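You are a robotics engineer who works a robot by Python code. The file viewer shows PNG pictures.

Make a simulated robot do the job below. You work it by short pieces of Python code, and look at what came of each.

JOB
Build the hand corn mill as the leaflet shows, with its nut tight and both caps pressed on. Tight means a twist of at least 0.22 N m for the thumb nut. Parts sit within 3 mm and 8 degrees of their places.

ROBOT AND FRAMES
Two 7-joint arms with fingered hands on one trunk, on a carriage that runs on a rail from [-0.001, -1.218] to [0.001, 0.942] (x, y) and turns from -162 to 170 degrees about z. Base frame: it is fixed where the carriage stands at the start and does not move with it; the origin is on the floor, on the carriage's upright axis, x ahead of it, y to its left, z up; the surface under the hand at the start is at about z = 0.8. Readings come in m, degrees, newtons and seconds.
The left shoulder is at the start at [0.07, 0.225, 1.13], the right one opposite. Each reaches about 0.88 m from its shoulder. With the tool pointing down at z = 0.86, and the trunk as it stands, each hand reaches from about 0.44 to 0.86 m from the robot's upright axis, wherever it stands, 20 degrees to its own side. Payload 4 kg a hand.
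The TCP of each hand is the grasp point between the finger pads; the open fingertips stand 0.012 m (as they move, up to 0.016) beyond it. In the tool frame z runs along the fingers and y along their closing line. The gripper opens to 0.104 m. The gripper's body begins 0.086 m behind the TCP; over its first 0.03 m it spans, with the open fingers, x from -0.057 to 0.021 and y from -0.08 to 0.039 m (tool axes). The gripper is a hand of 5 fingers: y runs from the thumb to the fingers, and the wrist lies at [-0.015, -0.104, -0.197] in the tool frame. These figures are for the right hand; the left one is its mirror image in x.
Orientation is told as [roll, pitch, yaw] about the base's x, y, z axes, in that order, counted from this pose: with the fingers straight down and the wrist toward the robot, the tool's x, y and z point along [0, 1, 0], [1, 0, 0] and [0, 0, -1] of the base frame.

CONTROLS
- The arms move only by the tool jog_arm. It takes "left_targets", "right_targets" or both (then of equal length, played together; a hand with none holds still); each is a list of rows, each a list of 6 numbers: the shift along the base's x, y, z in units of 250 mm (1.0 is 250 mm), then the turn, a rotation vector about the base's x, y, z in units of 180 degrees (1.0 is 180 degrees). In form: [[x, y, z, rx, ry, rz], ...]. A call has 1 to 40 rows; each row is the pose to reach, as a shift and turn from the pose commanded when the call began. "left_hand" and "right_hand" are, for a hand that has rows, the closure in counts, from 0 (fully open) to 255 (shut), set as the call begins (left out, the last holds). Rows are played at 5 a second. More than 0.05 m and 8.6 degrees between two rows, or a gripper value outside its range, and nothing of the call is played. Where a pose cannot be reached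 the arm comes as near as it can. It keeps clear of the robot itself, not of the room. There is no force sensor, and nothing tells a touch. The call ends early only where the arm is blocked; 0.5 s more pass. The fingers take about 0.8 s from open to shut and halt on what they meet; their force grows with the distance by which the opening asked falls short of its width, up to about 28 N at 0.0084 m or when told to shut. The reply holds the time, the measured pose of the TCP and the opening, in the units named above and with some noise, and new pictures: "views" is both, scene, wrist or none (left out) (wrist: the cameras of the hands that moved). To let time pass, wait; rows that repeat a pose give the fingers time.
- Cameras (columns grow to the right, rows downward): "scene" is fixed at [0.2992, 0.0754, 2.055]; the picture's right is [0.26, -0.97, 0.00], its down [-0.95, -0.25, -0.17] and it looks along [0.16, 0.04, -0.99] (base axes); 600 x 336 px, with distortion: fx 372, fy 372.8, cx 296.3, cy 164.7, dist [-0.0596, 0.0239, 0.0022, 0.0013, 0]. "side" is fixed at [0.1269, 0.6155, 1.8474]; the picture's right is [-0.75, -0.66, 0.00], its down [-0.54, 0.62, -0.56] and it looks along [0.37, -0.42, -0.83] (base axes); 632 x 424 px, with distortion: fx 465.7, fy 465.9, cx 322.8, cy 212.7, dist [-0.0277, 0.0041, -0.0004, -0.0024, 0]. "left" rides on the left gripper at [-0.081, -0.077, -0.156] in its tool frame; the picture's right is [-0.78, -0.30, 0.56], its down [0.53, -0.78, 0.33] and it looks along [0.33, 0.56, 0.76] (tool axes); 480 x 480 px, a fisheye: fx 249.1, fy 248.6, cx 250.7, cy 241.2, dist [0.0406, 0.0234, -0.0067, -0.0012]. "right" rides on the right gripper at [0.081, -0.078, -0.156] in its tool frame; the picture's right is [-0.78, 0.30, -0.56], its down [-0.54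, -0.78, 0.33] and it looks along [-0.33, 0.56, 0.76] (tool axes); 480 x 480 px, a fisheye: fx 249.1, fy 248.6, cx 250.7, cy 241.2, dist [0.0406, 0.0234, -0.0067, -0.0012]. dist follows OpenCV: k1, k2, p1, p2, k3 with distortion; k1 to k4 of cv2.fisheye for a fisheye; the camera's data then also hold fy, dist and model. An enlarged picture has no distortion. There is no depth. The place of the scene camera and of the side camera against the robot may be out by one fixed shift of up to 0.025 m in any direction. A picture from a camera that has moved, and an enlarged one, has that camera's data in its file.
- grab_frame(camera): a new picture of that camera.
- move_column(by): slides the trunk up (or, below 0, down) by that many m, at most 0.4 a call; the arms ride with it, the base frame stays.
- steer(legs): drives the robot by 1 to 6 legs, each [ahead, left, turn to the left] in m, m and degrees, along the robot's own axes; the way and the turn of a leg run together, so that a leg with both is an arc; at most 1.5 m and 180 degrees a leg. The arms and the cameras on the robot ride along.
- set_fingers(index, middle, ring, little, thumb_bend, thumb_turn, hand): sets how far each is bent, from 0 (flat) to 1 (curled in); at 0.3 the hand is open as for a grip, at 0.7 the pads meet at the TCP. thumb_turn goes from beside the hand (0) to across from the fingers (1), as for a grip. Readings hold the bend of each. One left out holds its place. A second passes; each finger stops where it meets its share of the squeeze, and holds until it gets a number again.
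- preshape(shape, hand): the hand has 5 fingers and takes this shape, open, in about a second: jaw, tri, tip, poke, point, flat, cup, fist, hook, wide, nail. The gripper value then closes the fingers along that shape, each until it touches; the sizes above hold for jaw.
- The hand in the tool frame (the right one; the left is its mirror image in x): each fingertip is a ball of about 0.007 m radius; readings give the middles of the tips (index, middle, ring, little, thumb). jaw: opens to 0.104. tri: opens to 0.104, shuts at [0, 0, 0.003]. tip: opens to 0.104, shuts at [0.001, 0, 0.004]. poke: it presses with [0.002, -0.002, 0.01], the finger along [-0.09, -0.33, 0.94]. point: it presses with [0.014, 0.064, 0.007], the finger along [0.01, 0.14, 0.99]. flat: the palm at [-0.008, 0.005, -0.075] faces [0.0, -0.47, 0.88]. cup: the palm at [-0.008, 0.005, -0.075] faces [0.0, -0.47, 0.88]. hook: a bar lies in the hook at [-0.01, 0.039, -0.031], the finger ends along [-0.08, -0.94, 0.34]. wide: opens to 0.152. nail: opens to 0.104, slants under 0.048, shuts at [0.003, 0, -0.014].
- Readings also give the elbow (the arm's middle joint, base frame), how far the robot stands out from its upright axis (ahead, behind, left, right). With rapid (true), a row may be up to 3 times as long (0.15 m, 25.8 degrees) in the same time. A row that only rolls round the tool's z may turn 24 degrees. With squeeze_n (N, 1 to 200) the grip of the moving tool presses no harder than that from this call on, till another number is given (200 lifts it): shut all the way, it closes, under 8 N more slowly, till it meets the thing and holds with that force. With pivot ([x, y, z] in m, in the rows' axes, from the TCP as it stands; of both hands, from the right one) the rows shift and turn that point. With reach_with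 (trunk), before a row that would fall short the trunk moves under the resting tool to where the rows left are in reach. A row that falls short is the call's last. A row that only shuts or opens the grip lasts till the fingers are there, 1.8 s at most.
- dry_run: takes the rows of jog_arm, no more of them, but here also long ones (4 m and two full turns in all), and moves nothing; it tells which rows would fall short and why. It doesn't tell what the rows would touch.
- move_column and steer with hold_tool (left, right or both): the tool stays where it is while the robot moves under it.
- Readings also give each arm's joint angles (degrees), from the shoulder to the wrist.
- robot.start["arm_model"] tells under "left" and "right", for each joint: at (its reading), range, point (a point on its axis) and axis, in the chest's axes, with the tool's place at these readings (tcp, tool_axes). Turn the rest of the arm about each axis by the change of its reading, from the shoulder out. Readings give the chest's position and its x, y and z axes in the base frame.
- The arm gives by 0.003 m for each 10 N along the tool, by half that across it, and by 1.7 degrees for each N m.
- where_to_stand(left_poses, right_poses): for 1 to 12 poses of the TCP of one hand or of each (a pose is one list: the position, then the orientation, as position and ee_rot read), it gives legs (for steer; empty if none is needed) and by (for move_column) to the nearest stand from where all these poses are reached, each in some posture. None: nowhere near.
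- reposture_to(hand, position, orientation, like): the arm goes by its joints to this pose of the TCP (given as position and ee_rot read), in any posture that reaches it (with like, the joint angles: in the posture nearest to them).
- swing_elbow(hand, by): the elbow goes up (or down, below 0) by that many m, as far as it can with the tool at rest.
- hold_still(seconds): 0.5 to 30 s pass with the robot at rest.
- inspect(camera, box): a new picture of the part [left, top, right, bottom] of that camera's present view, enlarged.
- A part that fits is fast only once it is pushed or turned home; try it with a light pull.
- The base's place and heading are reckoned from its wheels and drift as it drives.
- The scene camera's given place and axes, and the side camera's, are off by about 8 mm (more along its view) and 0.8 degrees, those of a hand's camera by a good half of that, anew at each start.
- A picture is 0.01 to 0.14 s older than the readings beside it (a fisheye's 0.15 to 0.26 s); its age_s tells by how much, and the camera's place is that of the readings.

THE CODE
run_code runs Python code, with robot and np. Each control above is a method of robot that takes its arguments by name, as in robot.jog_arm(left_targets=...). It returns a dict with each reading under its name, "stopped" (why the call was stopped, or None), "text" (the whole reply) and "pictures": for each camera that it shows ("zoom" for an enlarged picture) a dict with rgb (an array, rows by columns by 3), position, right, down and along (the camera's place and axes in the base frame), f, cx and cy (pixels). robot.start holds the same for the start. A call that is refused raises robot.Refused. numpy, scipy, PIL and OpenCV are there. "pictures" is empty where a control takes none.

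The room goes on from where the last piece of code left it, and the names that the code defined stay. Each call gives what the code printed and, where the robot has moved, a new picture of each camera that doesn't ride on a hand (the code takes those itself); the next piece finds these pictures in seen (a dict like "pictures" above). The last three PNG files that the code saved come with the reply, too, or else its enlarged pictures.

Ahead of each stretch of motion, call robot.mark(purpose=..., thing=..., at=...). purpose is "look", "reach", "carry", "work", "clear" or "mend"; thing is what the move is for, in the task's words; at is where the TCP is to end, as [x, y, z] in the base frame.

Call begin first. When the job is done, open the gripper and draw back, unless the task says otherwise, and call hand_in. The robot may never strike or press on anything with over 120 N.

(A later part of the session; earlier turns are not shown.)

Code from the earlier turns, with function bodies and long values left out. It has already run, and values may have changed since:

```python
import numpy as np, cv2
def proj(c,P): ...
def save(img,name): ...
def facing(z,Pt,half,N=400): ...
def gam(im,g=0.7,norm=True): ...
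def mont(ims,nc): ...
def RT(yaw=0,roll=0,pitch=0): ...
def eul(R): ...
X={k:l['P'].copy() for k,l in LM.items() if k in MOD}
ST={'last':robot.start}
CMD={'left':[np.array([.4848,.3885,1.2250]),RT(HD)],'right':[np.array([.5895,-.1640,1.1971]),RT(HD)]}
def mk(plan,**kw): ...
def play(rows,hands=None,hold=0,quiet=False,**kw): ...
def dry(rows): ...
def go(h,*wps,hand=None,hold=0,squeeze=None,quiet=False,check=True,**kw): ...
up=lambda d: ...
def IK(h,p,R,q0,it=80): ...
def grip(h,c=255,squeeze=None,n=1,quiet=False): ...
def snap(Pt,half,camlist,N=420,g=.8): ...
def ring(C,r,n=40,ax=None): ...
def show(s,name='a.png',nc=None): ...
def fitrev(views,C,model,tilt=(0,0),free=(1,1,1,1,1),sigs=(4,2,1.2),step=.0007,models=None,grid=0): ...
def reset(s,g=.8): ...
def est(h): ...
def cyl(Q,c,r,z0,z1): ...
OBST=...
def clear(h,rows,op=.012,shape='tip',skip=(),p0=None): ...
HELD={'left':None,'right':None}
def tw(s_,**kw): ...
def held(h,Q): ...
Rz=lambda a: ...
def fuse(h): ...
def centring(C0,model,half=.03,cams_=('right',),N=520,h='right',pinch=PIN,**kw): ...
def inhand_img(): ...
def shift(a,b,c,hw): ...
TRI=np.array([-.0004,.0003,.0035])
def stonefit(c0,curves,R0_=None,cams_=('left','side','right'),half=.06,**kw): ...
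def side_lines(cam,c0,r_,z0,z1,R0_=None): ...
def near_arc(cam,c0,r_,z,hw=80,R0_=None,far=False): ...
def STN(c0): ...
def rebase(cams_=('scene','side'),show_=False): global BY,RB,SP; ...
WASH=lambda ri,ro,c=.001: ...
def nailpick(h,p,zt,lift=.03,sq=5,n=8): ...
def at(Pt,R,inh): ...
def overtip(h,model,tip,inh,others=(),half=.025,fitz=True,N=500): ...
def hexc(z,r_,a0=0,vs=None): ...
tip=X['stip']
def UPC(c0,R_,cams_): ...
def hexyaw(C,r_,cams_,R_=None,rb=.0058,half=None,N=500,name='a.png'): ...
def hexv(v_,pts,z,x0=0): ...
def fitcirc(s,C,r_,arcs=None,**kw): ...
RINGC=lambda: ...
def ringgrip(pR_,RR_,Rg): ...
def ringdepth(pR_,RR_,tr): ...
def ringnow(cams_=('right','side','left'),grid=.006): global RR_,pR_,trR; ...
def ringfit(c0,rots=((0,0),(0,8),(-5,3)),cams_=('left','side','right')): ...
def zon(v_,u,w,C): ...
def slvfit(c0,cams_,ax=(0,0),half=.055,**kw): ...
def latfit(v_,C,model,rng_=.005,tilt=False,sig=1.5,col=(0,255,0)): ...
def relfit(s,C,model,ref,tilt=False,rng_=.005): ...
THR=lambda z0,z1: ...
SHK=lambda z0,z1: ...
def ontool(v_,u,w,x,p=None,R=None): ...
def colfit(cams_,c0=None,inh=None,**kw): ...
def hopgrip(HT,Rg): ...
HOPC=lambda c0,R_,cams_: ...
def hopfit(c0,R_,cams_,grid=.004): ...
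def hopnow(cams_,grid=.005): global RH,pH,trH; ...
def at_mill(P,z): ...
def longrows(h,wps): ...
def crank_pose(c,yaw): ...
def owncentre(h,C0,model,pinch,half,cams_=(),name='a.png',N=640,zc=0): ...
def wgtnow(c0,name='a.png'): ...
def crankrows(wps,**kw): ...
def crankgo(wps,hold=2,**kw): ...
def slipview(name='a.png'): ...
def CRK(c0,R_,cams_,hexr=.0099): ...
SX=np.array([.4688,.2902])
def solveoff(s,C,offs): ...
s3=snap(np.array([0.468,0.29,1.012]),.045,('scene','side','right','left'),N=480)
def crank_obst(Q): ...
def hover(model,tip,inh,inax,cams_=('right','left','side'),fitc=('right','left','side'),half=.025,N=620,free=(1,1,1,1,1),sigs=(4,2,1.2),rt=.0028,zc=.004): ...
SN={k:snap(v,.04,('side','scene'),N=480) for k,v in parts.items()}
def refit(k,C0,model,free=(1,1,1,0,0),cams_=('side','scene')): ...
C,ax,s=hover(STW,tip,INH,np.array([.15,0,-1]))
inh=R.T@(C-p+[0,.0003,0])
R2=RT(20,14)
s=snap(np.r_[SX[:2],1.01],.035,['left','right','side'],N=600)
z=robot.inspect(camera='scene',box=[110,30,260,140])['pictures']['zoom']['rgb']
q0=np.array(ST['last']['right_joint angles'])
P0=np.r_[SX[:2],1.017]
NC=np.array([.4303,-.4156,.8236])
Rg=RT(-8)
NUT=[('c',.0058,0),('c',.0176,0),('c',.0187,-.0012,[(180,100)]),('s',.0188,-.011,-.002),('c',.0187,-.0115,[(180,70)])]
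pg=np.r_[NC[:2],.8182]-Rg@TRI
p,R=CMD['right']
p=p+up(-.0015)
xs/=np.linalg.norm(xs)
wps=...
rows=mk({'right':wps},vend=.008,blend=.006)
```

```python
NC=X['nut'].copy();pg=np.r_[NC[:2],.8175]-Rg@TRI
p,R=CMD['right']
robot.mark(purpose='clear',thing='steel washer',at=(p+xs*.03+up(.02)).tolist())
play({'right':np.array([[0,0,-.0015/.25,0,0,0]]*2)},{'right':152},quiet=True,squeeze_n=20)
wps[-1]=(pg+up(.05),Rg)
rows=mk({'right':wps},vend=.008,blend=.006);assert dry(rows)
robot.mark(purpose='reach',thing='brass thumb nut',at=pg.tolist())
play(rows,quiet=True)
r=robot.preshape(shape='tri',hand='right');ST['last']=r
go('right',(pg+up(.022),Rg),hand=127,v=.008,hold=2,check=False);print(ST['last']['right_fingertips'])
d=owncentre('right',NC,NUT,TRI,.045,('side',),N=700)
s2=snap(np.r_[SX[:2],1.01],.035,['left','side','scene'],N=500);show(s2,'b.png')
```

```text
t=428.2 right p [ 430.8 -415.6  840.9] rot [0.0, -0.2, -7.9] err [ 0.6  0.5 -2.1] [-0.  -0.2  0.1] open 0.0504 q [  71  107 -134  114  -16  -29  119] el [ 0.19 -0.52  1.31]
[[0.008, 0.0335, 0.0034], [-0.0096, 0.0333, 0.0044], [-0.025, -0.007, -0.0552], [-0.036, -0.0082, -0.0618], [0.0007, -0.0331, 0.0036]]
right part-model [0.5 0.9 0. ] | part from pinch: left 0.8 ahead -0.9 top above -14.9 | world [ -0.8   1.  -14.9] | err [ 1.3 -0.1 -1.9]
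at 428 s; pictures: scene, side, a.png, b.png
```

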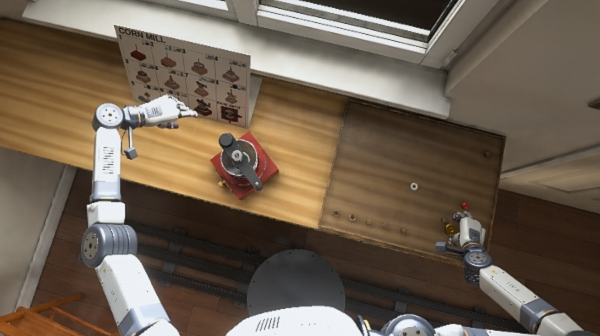

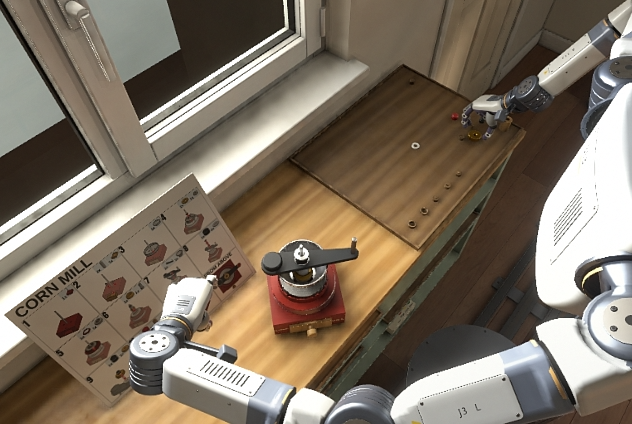

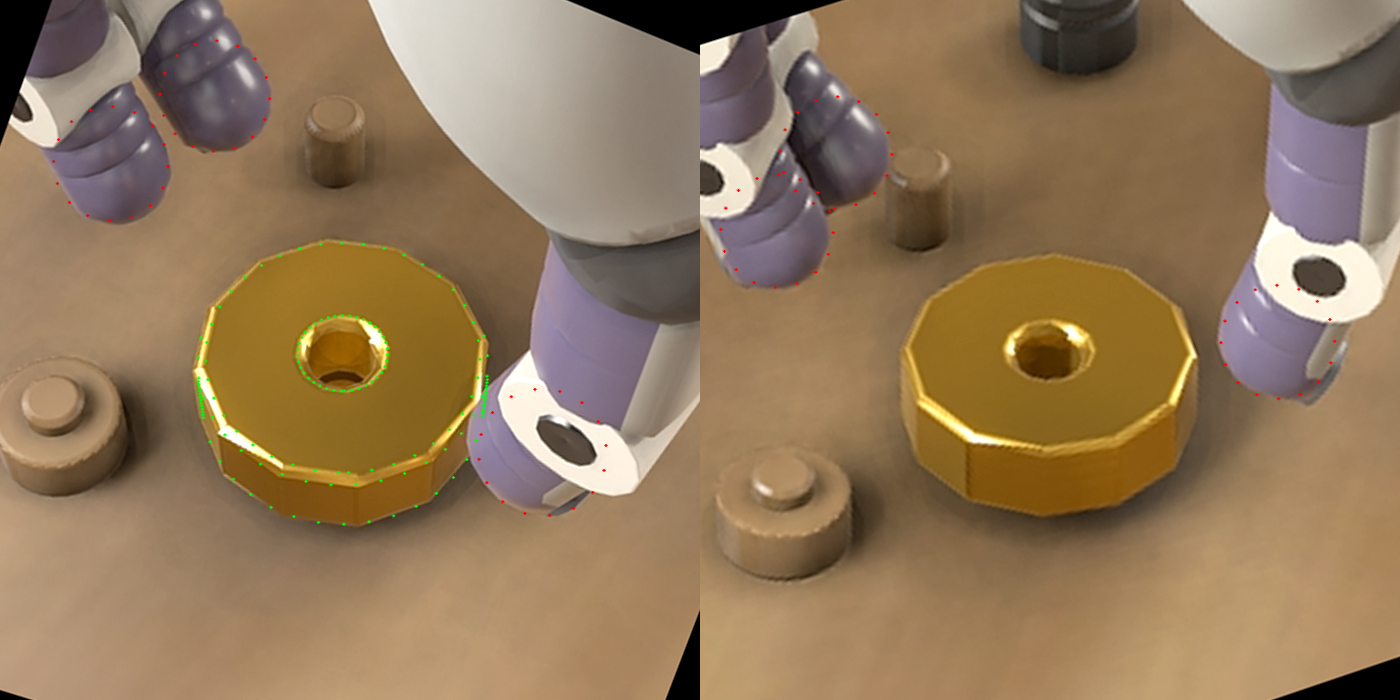

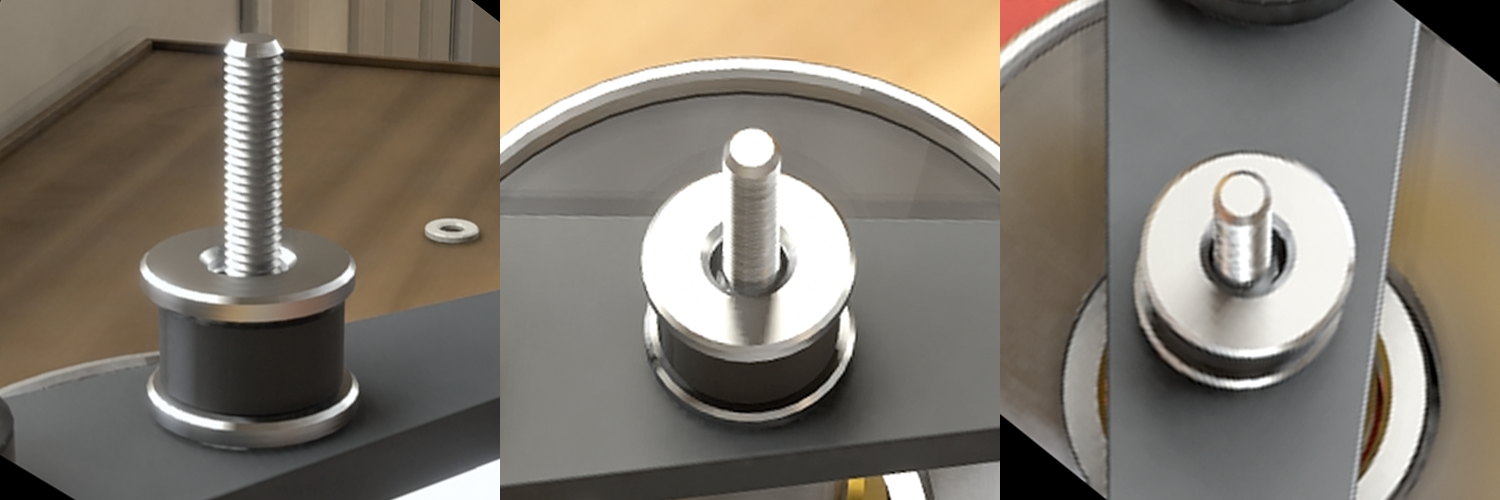

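```python
del OBST['p_nut']
p,R=CMD['right']
go('right',(p+[-.0005,.0006,-.008],None),(p+[-.0005,.0006,-.0212],None),v=.009,blend=.002,check=False)
r=grip('right',255,12,n=3);print(r['right_fingertips']);pgp=est('right')[0]
go('right',(CMD['right'][0]+up(.035),None),v=.012,check=False,hold=1)
e,R=fuse('right');c0=NC+(e-pgp)
s=snap(c0,.035,['right','side','scene'],N=600)
C,ax=fitrev({k:s[k] for k in('right','side')},c0,NUT,free=(1,1,1,1,1),sigs=(4,2,1.2),step=.0005);print(R.T@(C-e)*1e3,ax,R.T@ax);show(s)
```

```text
t=429.4 right p [ 430.6 -415.2  821.2] rot [0.1, -0.1, -7.8] err [ 0.9  0.3 -0.6] [ 0.1 -0.1  0.2] open 0.051 q [  71  102 -139  111  -24  -32  130] el [ 0.22 -0.52  1.3 ]
t=431.1 right p [ 430.4 -415.5  821.1] rot [0.1, -0.2, -7.9] err [ 0.7 -0.  -0.7] [ 0.1 -0.2  0.1] open 0.0292 q [  71  102 -139  111  -24  -32  130] el [ 0.22 -0.52  1.3 ]
  tips [0.0096, 0.0219, 0.0038] [0.0011, -0.0239, 0.0034] [0.59, 0.6, 0.99, 1.0, 0.57, 1.0]
[[0.0096, 0.0219, 0.0038], [-0.0096, 0.0197, 0.0039], [-0.0249, -0.0064, -0.0611], [-0.0356, -0.0081, -0.0677], [0.0011, -0.0239, 0.0034]]
t=432.4 right p [ 430.4 -416.2  855.8] rot [0.1, -0.2, -7.9] err [ 0.7 -0.7 -1. ] [ 0.1 -0.2  0.1] open 0.0291 q [  64  107 -127  116  -16  -30  121] el [ 0.2  -0.52  1.33]
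[ 0.1773  0.6385 -1.7925] [-0.0081  0.0065  0.9999] [ 0.0055 -0.0073 -1.    ]
at 432 s; pictures: scene, side, a.png
```

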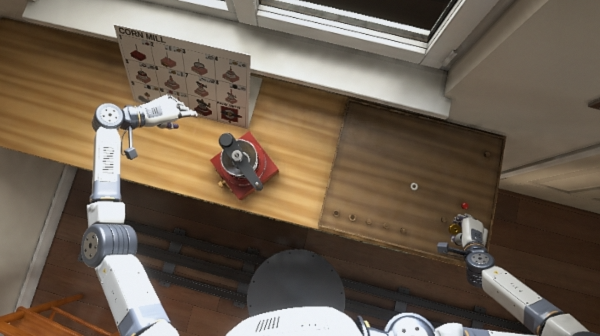

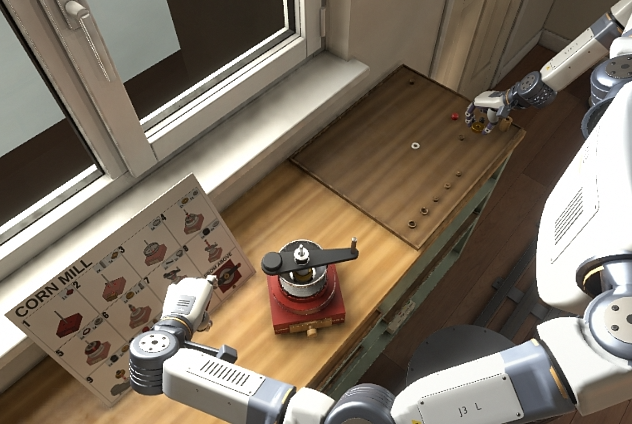

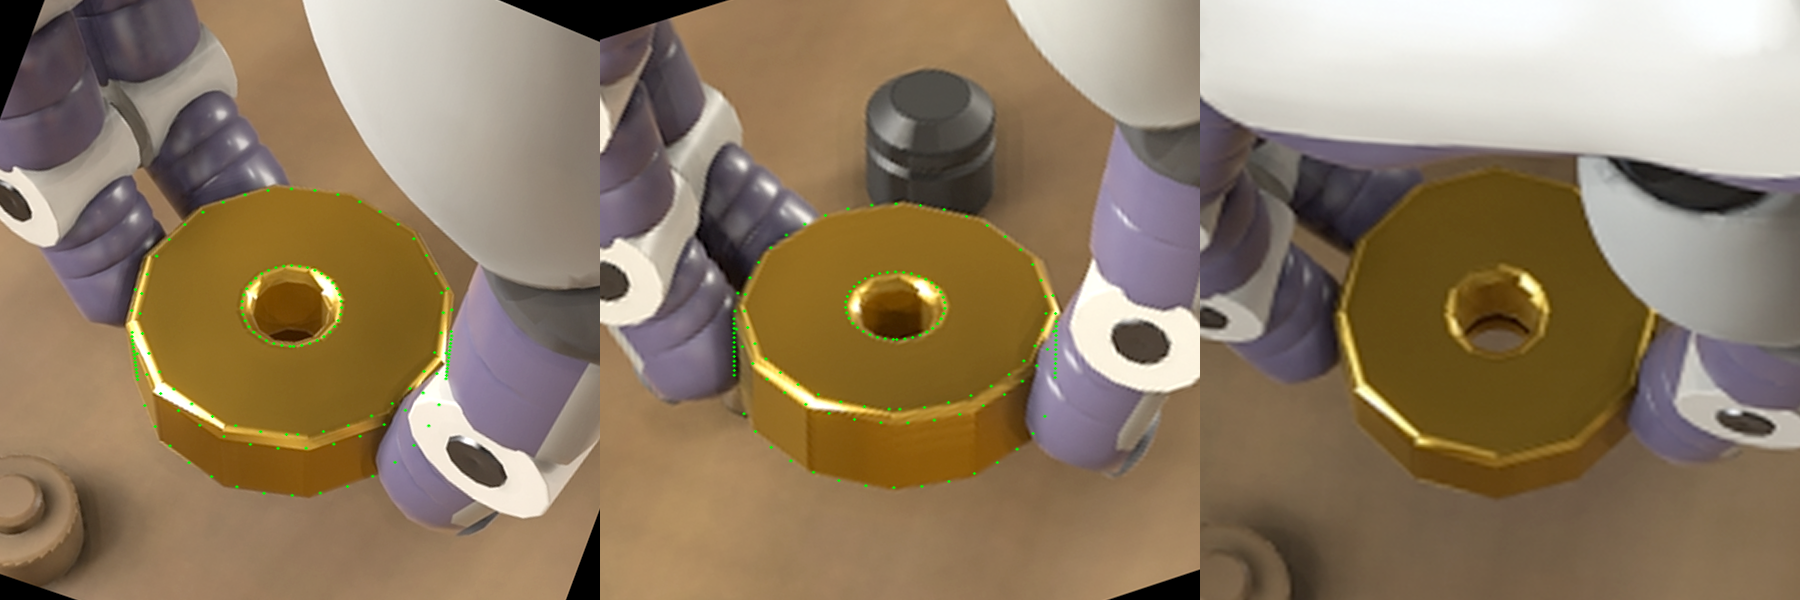

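```python
INH=R.T@(C-e);RW=RT(40)
robot.mark(purpose='carry',thing='brass thumb nut',at=at(tip+up(.012),RW,INH)[0].tolist())
held('right',np.vstack([ring(C-up(.016),.008,8),ring(C-up(.012),.019,12)]))
rows=mk({'right':[at([.45,-.385,.90],RT(-5),INH),at([.53,-.05,1.0],RT(20),INH),at([.495,.2,1.095],RT(38),INH),at(tip+up(.052),RW,INH),at(tip+up(.0235),RW,INH)]},v=.04,acc=.01,vend=.004,blend=.008);m=clear('right',rows,.033,'tri');assert dry(rows)
play(rows,hold=2)
C,ax,s=hover(NUT,tip,INH,np.array([0,0,-1.]),zc=.004,half=.03,fitc=('right','side'))
```

```text
clear mm: {'spindle': (6, 26.0, [7, 0, 15]), 'tray': (35, 0.0, [1, 9, 15]), 'pegs': (30, 0.0, [11, 16, 11])} rows 26
t=438.1 right p [ 467.7  290.  1061.5] rot [0.1, 0.1, 39.9] err [ 0.3 -0.1 -0.6] [ 0.   0.1 -0.1] open 0.028 q [ 80  11 -85  97  46 -80  69] el [ 0.47 -0.1   1.24]
part-tip [-1.1  0.9 25.3] axis [ 0.03  -0.033  0.999] in hand [ 1.5  0.  -4.4] [-0.041  0.002 -0.999] err [ 0.2  0.3 -0.8] open 0.028
at 438 s; pictures: scene, side, a.png
```

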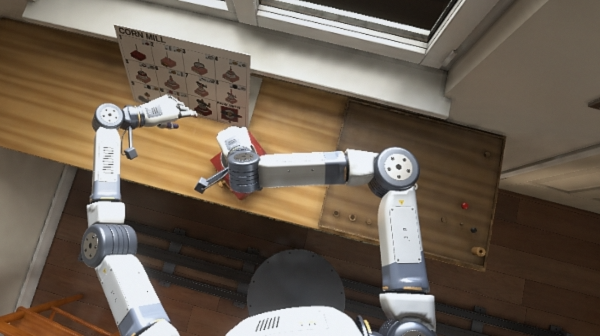

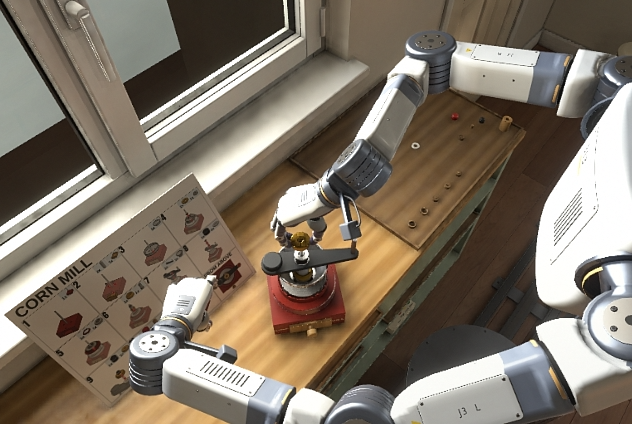

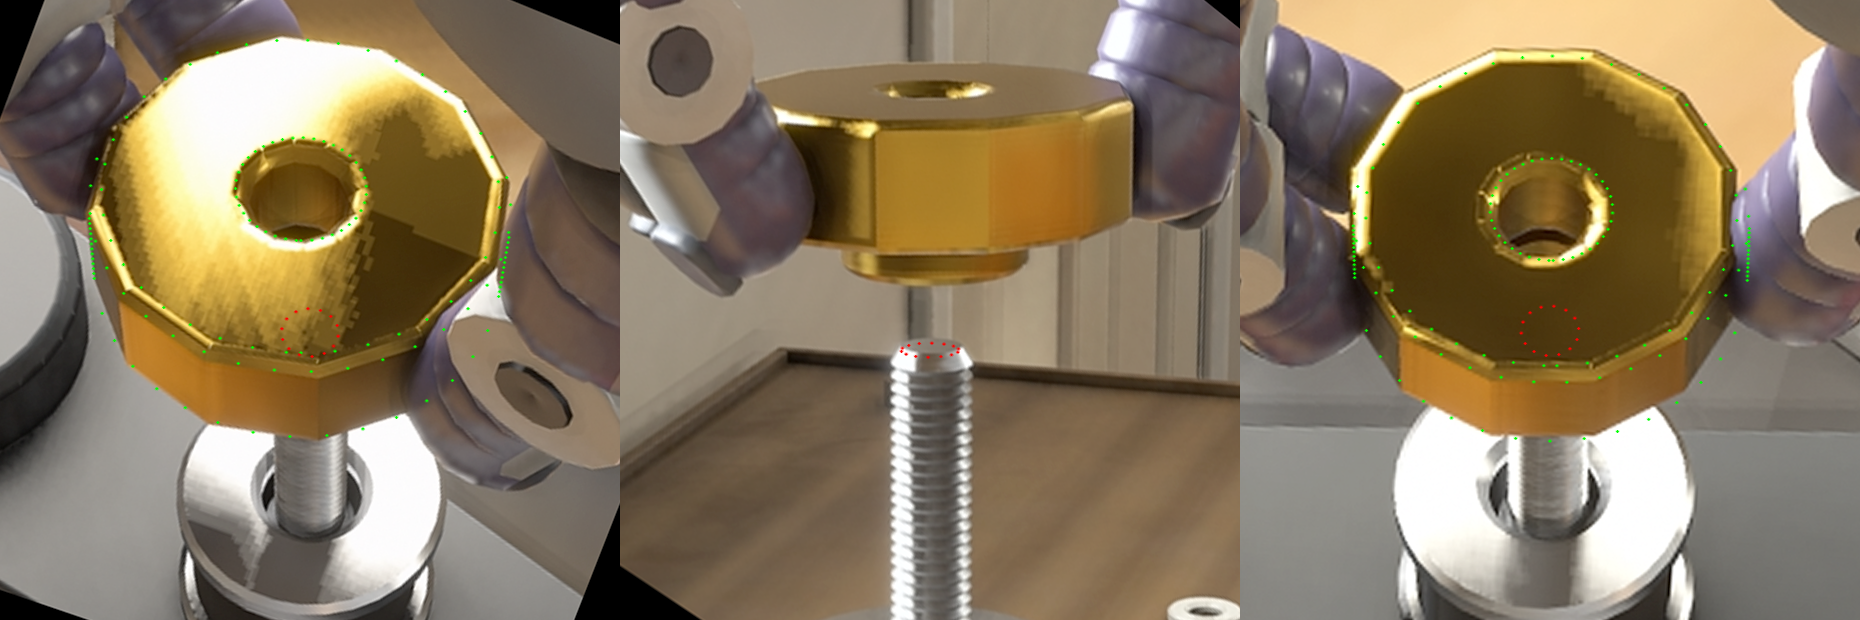

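```python
d=solveoff(s,tip,dict(right=-.85,left=.55,side=-.4))*.8
p,R=CMD['right'];P0n=p.copy()
go('right',(p-d+up(-.004),None),(p-d+up(-.0125),None),v=.005,blend=.001,hold=2,check=False)
e,R=fuse('right')
s=snap(tip+up(.002),.03,['right','left','side'],N=620);show(s);print(np.round((e-CMD['right'][0])*1e3,1),ST['last']['right_fingertips'])
```

```text
offset mm [-0.74  1.  ] res [-0.1  -0.13  0.18]
t=439.2 right p [ 467.7  288.2 1049.6] rot [0.2, 0.1, 39.9] err [-0.3 -1.1  0. ] [ 0.1  0.2 -0.1] open 0.028 q [ 78  11 -86  97  44 -79  70] el [ 0.47 -0.1   1.23]
[ 0.2 -0.4 -0.7] [[0.0096, 0.0219, 0.0038], [-0.0096, 0.0197, 0.0039], [-0.0249, -0.0037, -0.0648], [-0.0372, -0.0061, -0.0692], [0.0011, -0.0239, 0.0034]]
at 439 s; pictures: scene, side, a.png
```

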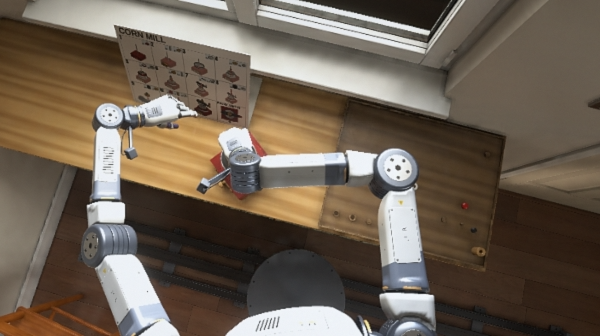

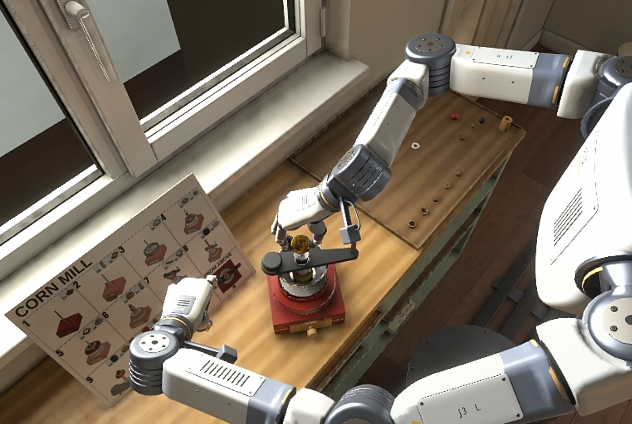

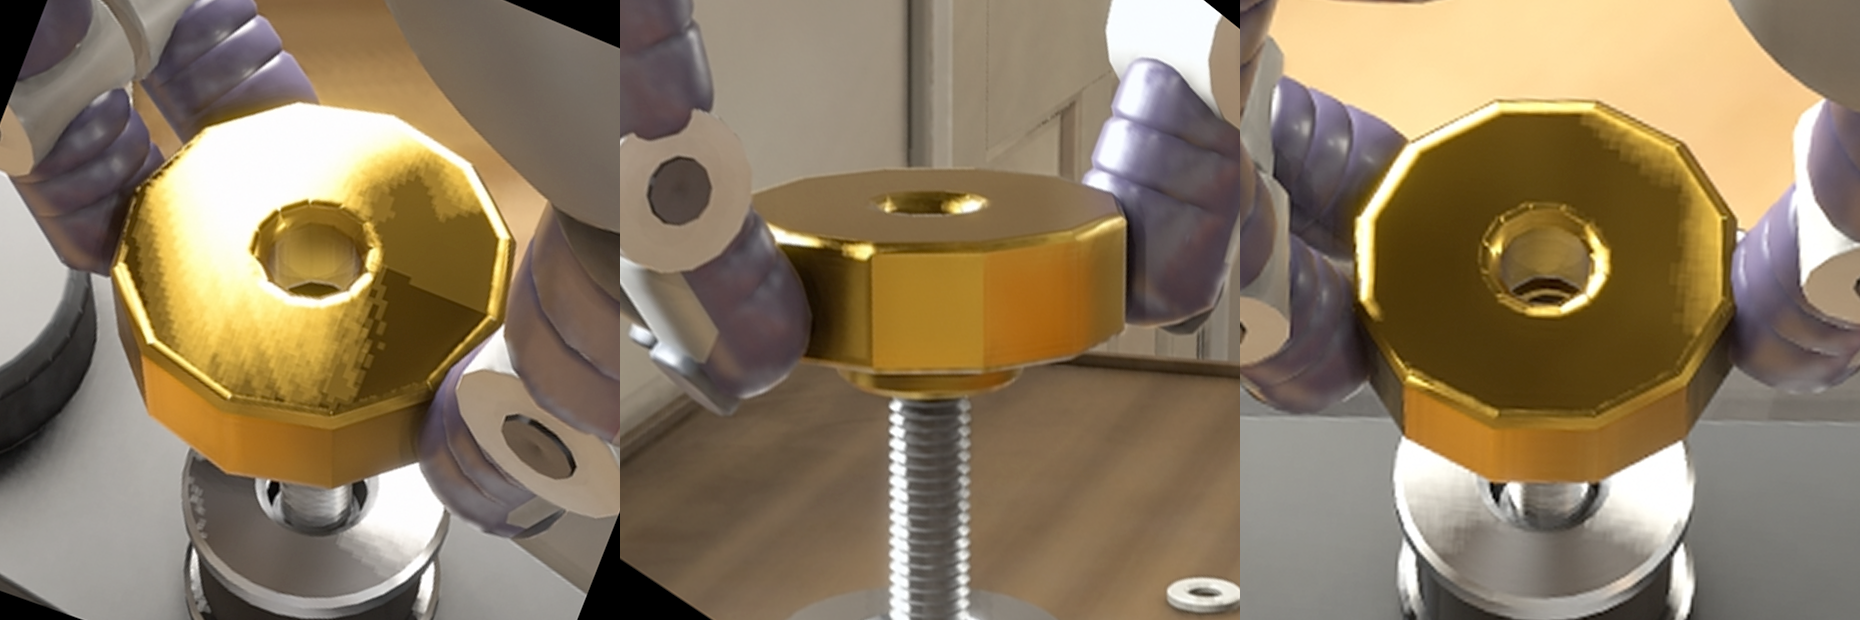

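```python
NUTL=[('c',.0058,0),('c',.0176,0),('c',.0186,-.0012,[(180,60)]),('c',.0186,-.0122,[(180,50)])]
def nutz(z0,cams_=('left','right','side'),half=.03,N=620,zc=-.008,showit=True):
    c=np.r_[tip[:2],z0];s=snap(c+up(zc),half,cams_,N=N)
    best=[]
    C,ax=fitrev({'left':s['left']},c,NUTL,free=(0,0,1,0,0),sigs=(3,1.5),step=.0005,grid=.004)
    e,R=fuse('right')
    print('nut top',round(C[2],4),'tip above nut top',round((tip[2]-C[2])*1e3,1),'| nut top - tcp',round((C[2]-e[2])*1e3,1),'err',np.round((e-CMD['right'][0])*1e3,1),'open',ST['last']['right_opening'])
    if showit: show(s)
    return C[2]
z1=nutz(tip[2]+.0125,showit=False)
go('right',(CMD['right'][0]+[.0002,.0002,-.006],None),v=.004,hold=2,check=False)
z2=nutz(z1-.005)
```

```text
nut top 1.053 tip above nut top -12.6 | nut top - tcp 4.1 err [ 0.2 -0.4 -0.7] open 0.028
t=440.2 right p [ 468.   290.6 1043.3] rot [0.2, 0.0, 40.0] err [-0.2  1.1 -0.3] [ 0.2  0.1 -0. ] open 0.0278 q [ 78  11 -86  97  44 -79  70] el [ 0.47 -0.1   1.23]
nut top 1.0477 tip above nut top -7.3 | nut top - tcp 4.6 err [-0.4  0.6 -0.5] open 0.0278
at 440 s; pictures: scene, side, a.png
```

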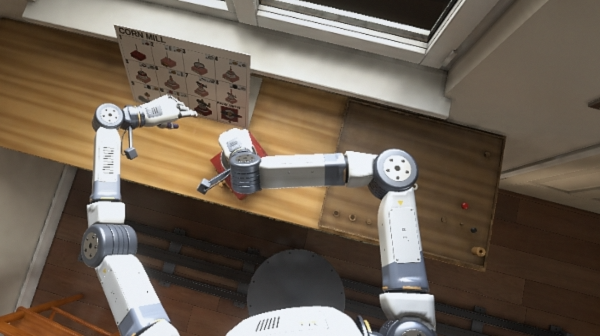

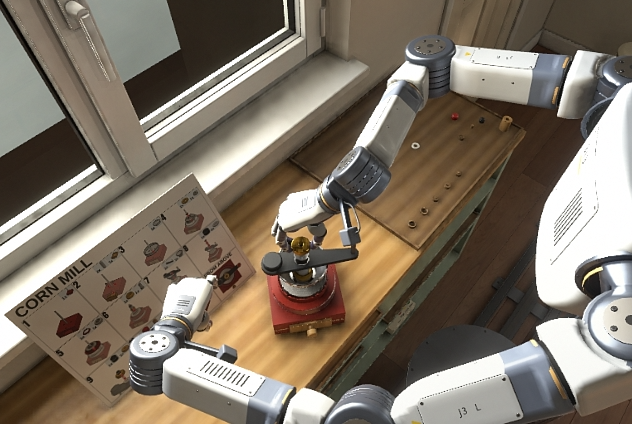

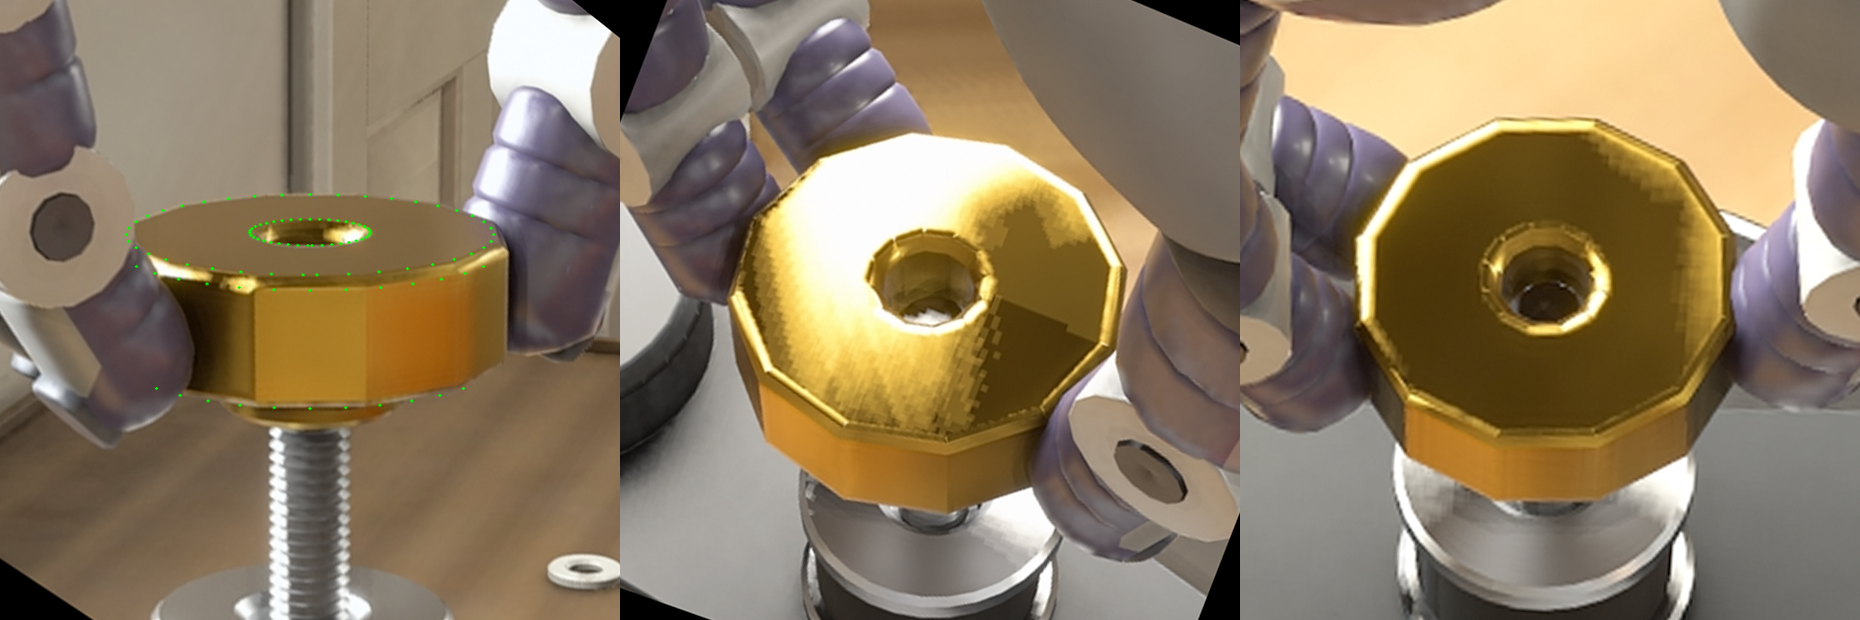

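```python
go('right',(CMD['right'][0]+[.0002,-.0001,-.013],None),v=.006,hold=2,check=False)
z3=nutz(z2-.012)
```

```text
t=441.3 right p [ 470.1  289.2 1029.5] rot [0.1, 0.0, 39.9] err [ 1.7 -0.2 -1.1] [ 0.1  0.1 -0.1] open 0.0278 q [ 76  11 -87  96  42 -78  70] el [ 0.47 -0.1   1.22]
nut top 1.0342 tip above nut top 6.2 | nut top - tcp 4.1 err [ 0.5 -0.5 -0.5] open 0.0278
at 441 s; pictures: scene, side, a.png
```

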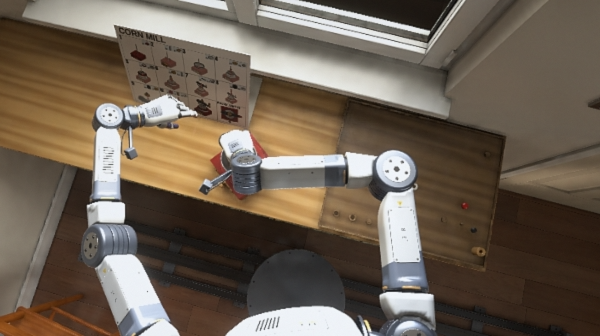

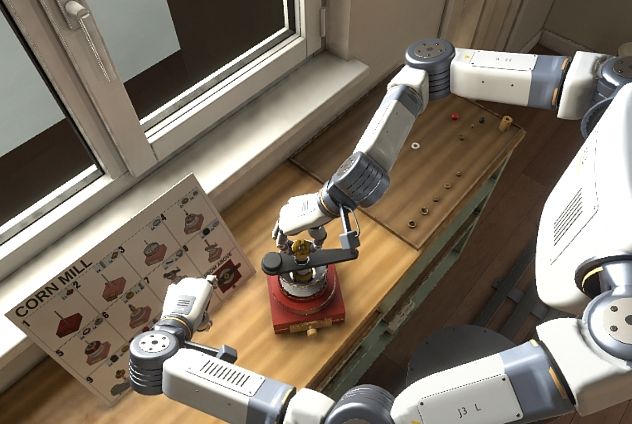

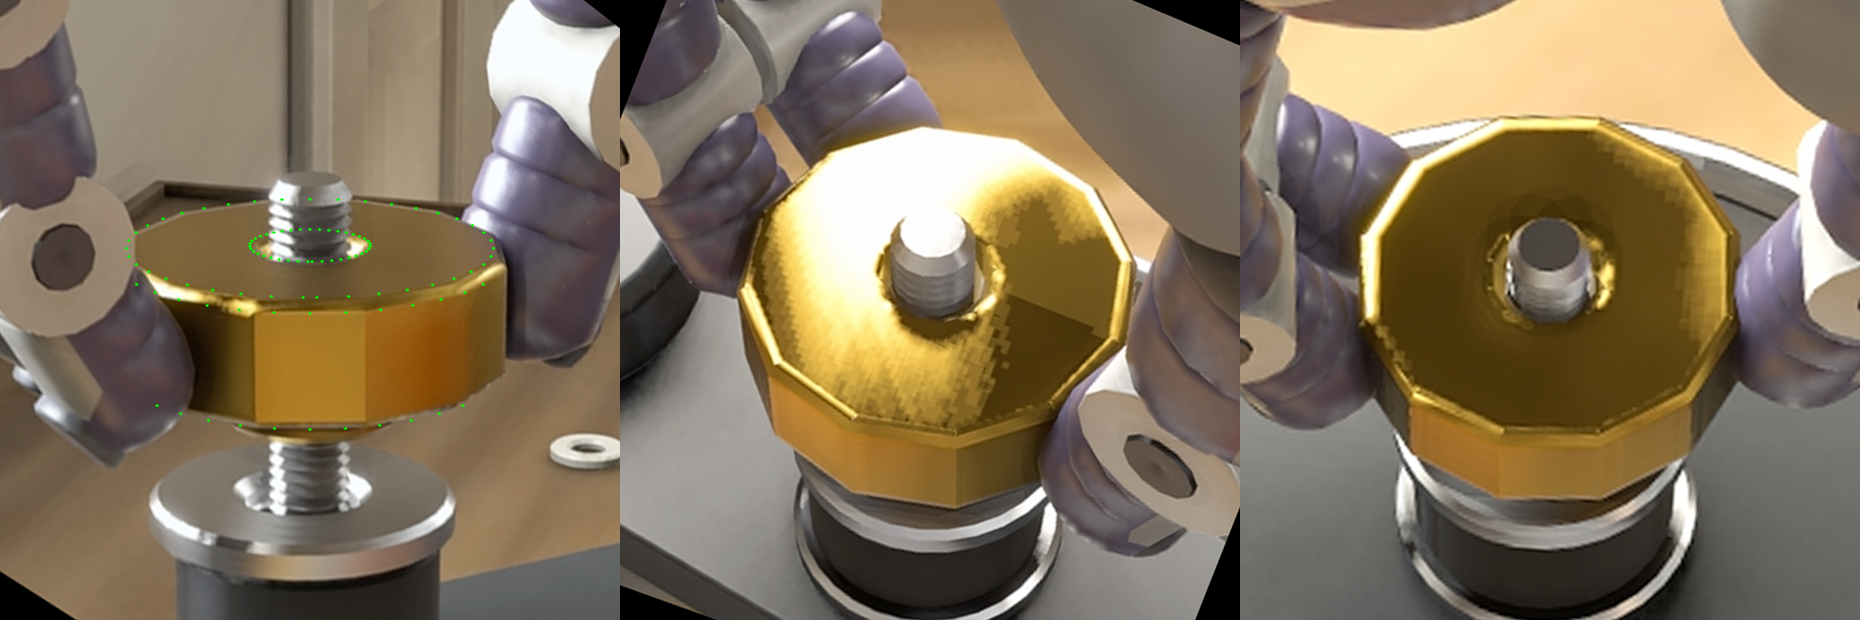

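```python
s=snap(np.r_[tip[:2],1.01],.035,['left'],N=900)
C,_=fitrev(s,np.r_[tip[0]+.0008,tip[1],1.007],[('c',.0065,0,[(180,100)]),('c',.014,0,[(180,110)]),('c',.015,-.001,[(180,90)])],free=(1,0,1,0,0),sigs=(3,1.5),grid=.003);print('washer2 top',C)
C,_=fitrev(s,np.r_[tip[0]+.0008,tip[1],.9875],[('c',.014,0,[(180,80)]),('c',.015,-.001,[(180,90)])],free=(1,0,1,0,0),sigs=(3,1.5),grid=.003);print('washer1 top',C)
C,_=fitrev(s,np.r_[tip[:2],1.0172],[('c',.0085,0,[(180,50)])],free=(0,0,1,0,0),sigs=(2,1.5));print('hub bottom',C)
show(s)
```

```text
washer2 top [0.4685 0.2906 1.0089]
washer1 top [0.4678 0.2906 0.9905]
hub bottom [0.4678 0.2906 1.0176]
at 441 s; pictures: a.png
```

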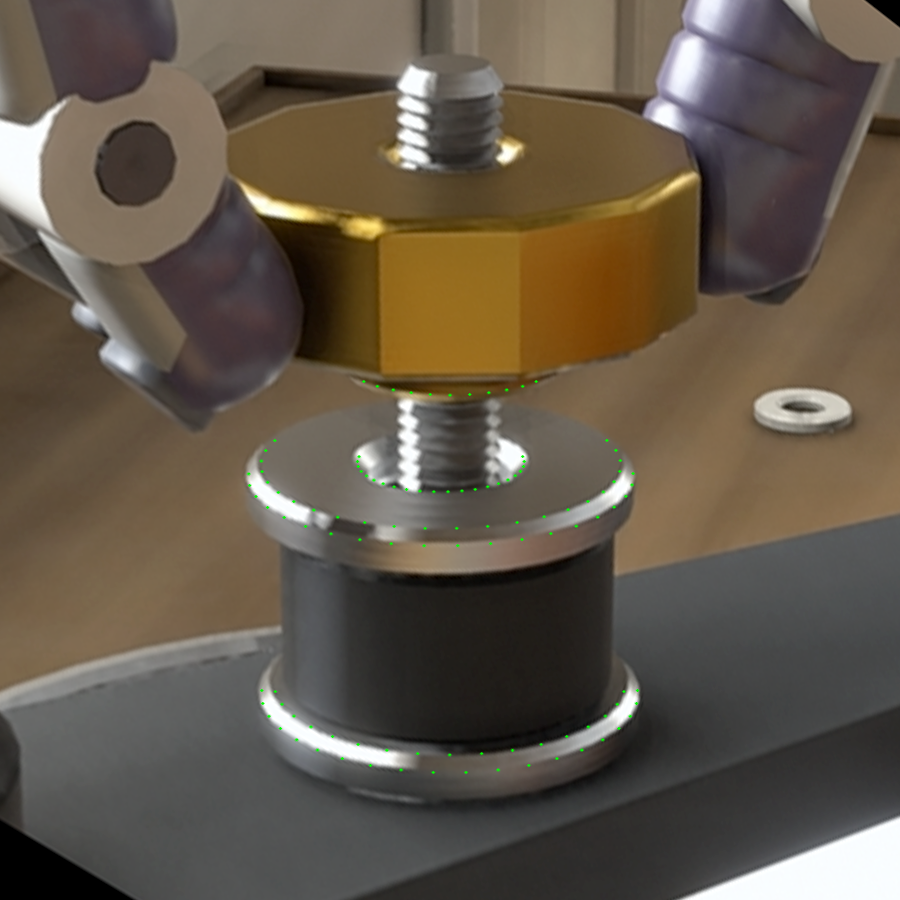

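```python
reset(s3)
V={k:facing(v['src'],np.r_[SX[:2],.985],.016,480) if False else v for k,v in s3.items()}
ims=[]
for k,v in s3.items():
    c=proj(v,np.r_[SX[:2],.985])[0];x0,y0=int(c[0])-80,int(c[1])-80
    im=cv2.resize(v['vis'][y0:y0+160,x0:x0+160],None,fx=3,fy=3,interpolation=cv2.INTER_CUBIC);ims.append(im);print(k,x0,y0)
save(mont(ims,4),'a.png')
```

```text
scene 162 192
side 155 226
right 158 218
left 155 201
at 441 s; pictures: a.png
```

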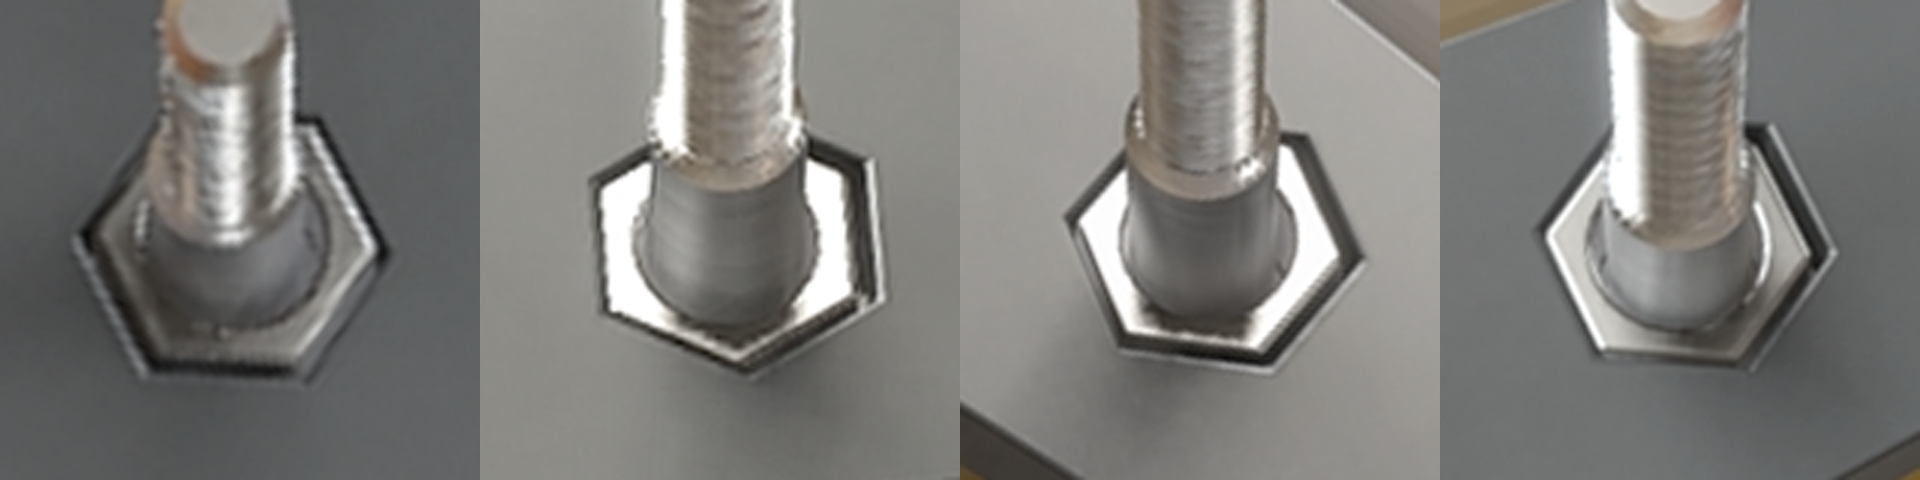

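```python
SX=np.array([.4680,.2905])
go('right',(CMD['right'][0]+[-.0002,.0002,-.008],None),v=.004,hold=2,check=False)
z4=nutz(z3-.006)
```

```text
t=442.4 right p [ 467.5  290.3 1026.8] rot [0.2, -0.3, 39.8] err [-0.7  0.7  4.2] [ 0.3 -0.1 -0.2] open 0.0278 q [ 76  11 -88  96  42 -77  71] el [ 0.47 -0.1   1.22]
nut top 1.03 tip above nut top 10.4 | nut top - tcp 4.4 err [0.2 0.7 3. ] open 0.0278
at 442 s; pictures: scene, side, a.png
```

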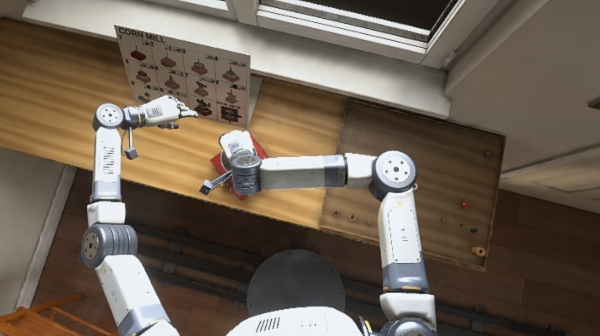

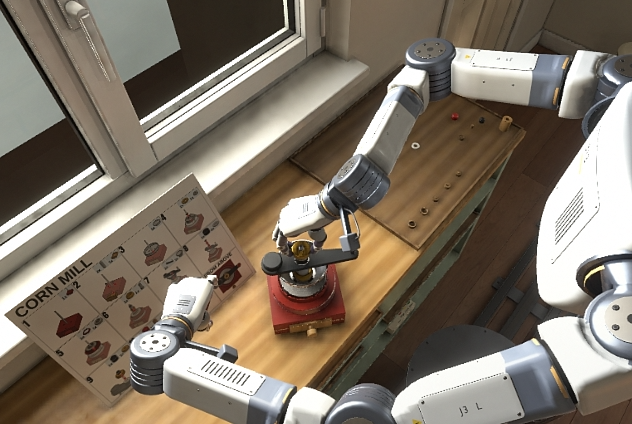

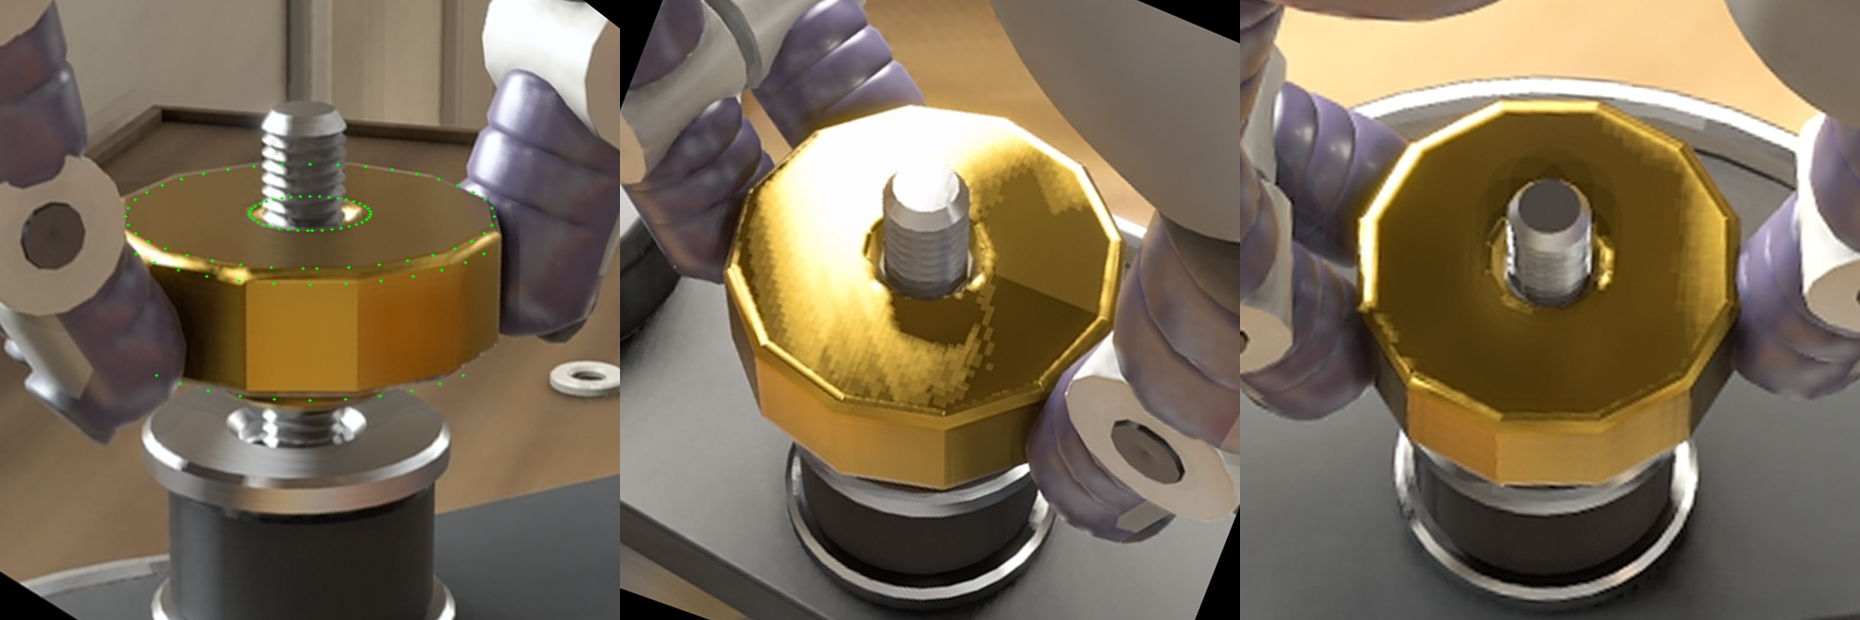

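```python
def yawof(R): return eul(R)[2]
def stroke(y1,dz=0,pv=None,w=14,hold=0,hand=None,squeeze=None,quiet=False,dxy=(0,0)):
    p,R=CMD['right'];y0=yawof(R);n=max(2,int(np.ceil(abs(y1-y0)/w))+1);pv=p if pv is None else np.r_[pv[:2],p[2]]
    u=np.arange(1,n+1)/n;u=u-np.sin(2*np.pi*u)/(2*np.pi)*.35;rows=[]
    for t in u:
        a=(y1-y0)*t;q=pv+Rz(a)@(p-pv)+np.r_[dxy,dz]*t;rows.append(np.r_[(q-p)/.25,0,0,a/180])
    rows={'right':np.array(rows)};assert dry(rows)
    return play(rows,{'right':hand},hold=hold,quiet=quiet,**({'squeeze_n':squeeze} if squeeze else {}))
robot.mark(purpose='work',thing='brass thumb nut',at=(CMD['right'][0]+up(.002)).tolist())
stroke(-15,dz=.002,w=7,hold=2,dxy=(-.0005,.0003))
z5=nutz(z4);print(rebase(('side',)))
```

```text
t=444.7 right p [ 466.6  288.6 1025.3] rot [0.1, 0.0, -15.0] err [-1.1 -1.3  0.7] [ 0.1 -0.   0. ] open 0.0301 q [  77   -5  -89   79   44 -108  116] el [ 0.43 -0.01  1.23]
nut top 1.0298 tip above nut top 10.5 | nut top - tcp 5.1 err [-0.6 -1.   0.2] open 0.0301
base moved [-0.   -0.29  0.  ] -0.01 tip {'side': array([ 5.9 , -4.61,  0.  ])}
(array([-0.    , -0.0003,  0.    ]), np.float64(-0.013801538251026297))
at 445 s; pictures: scene, side, a.png
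```

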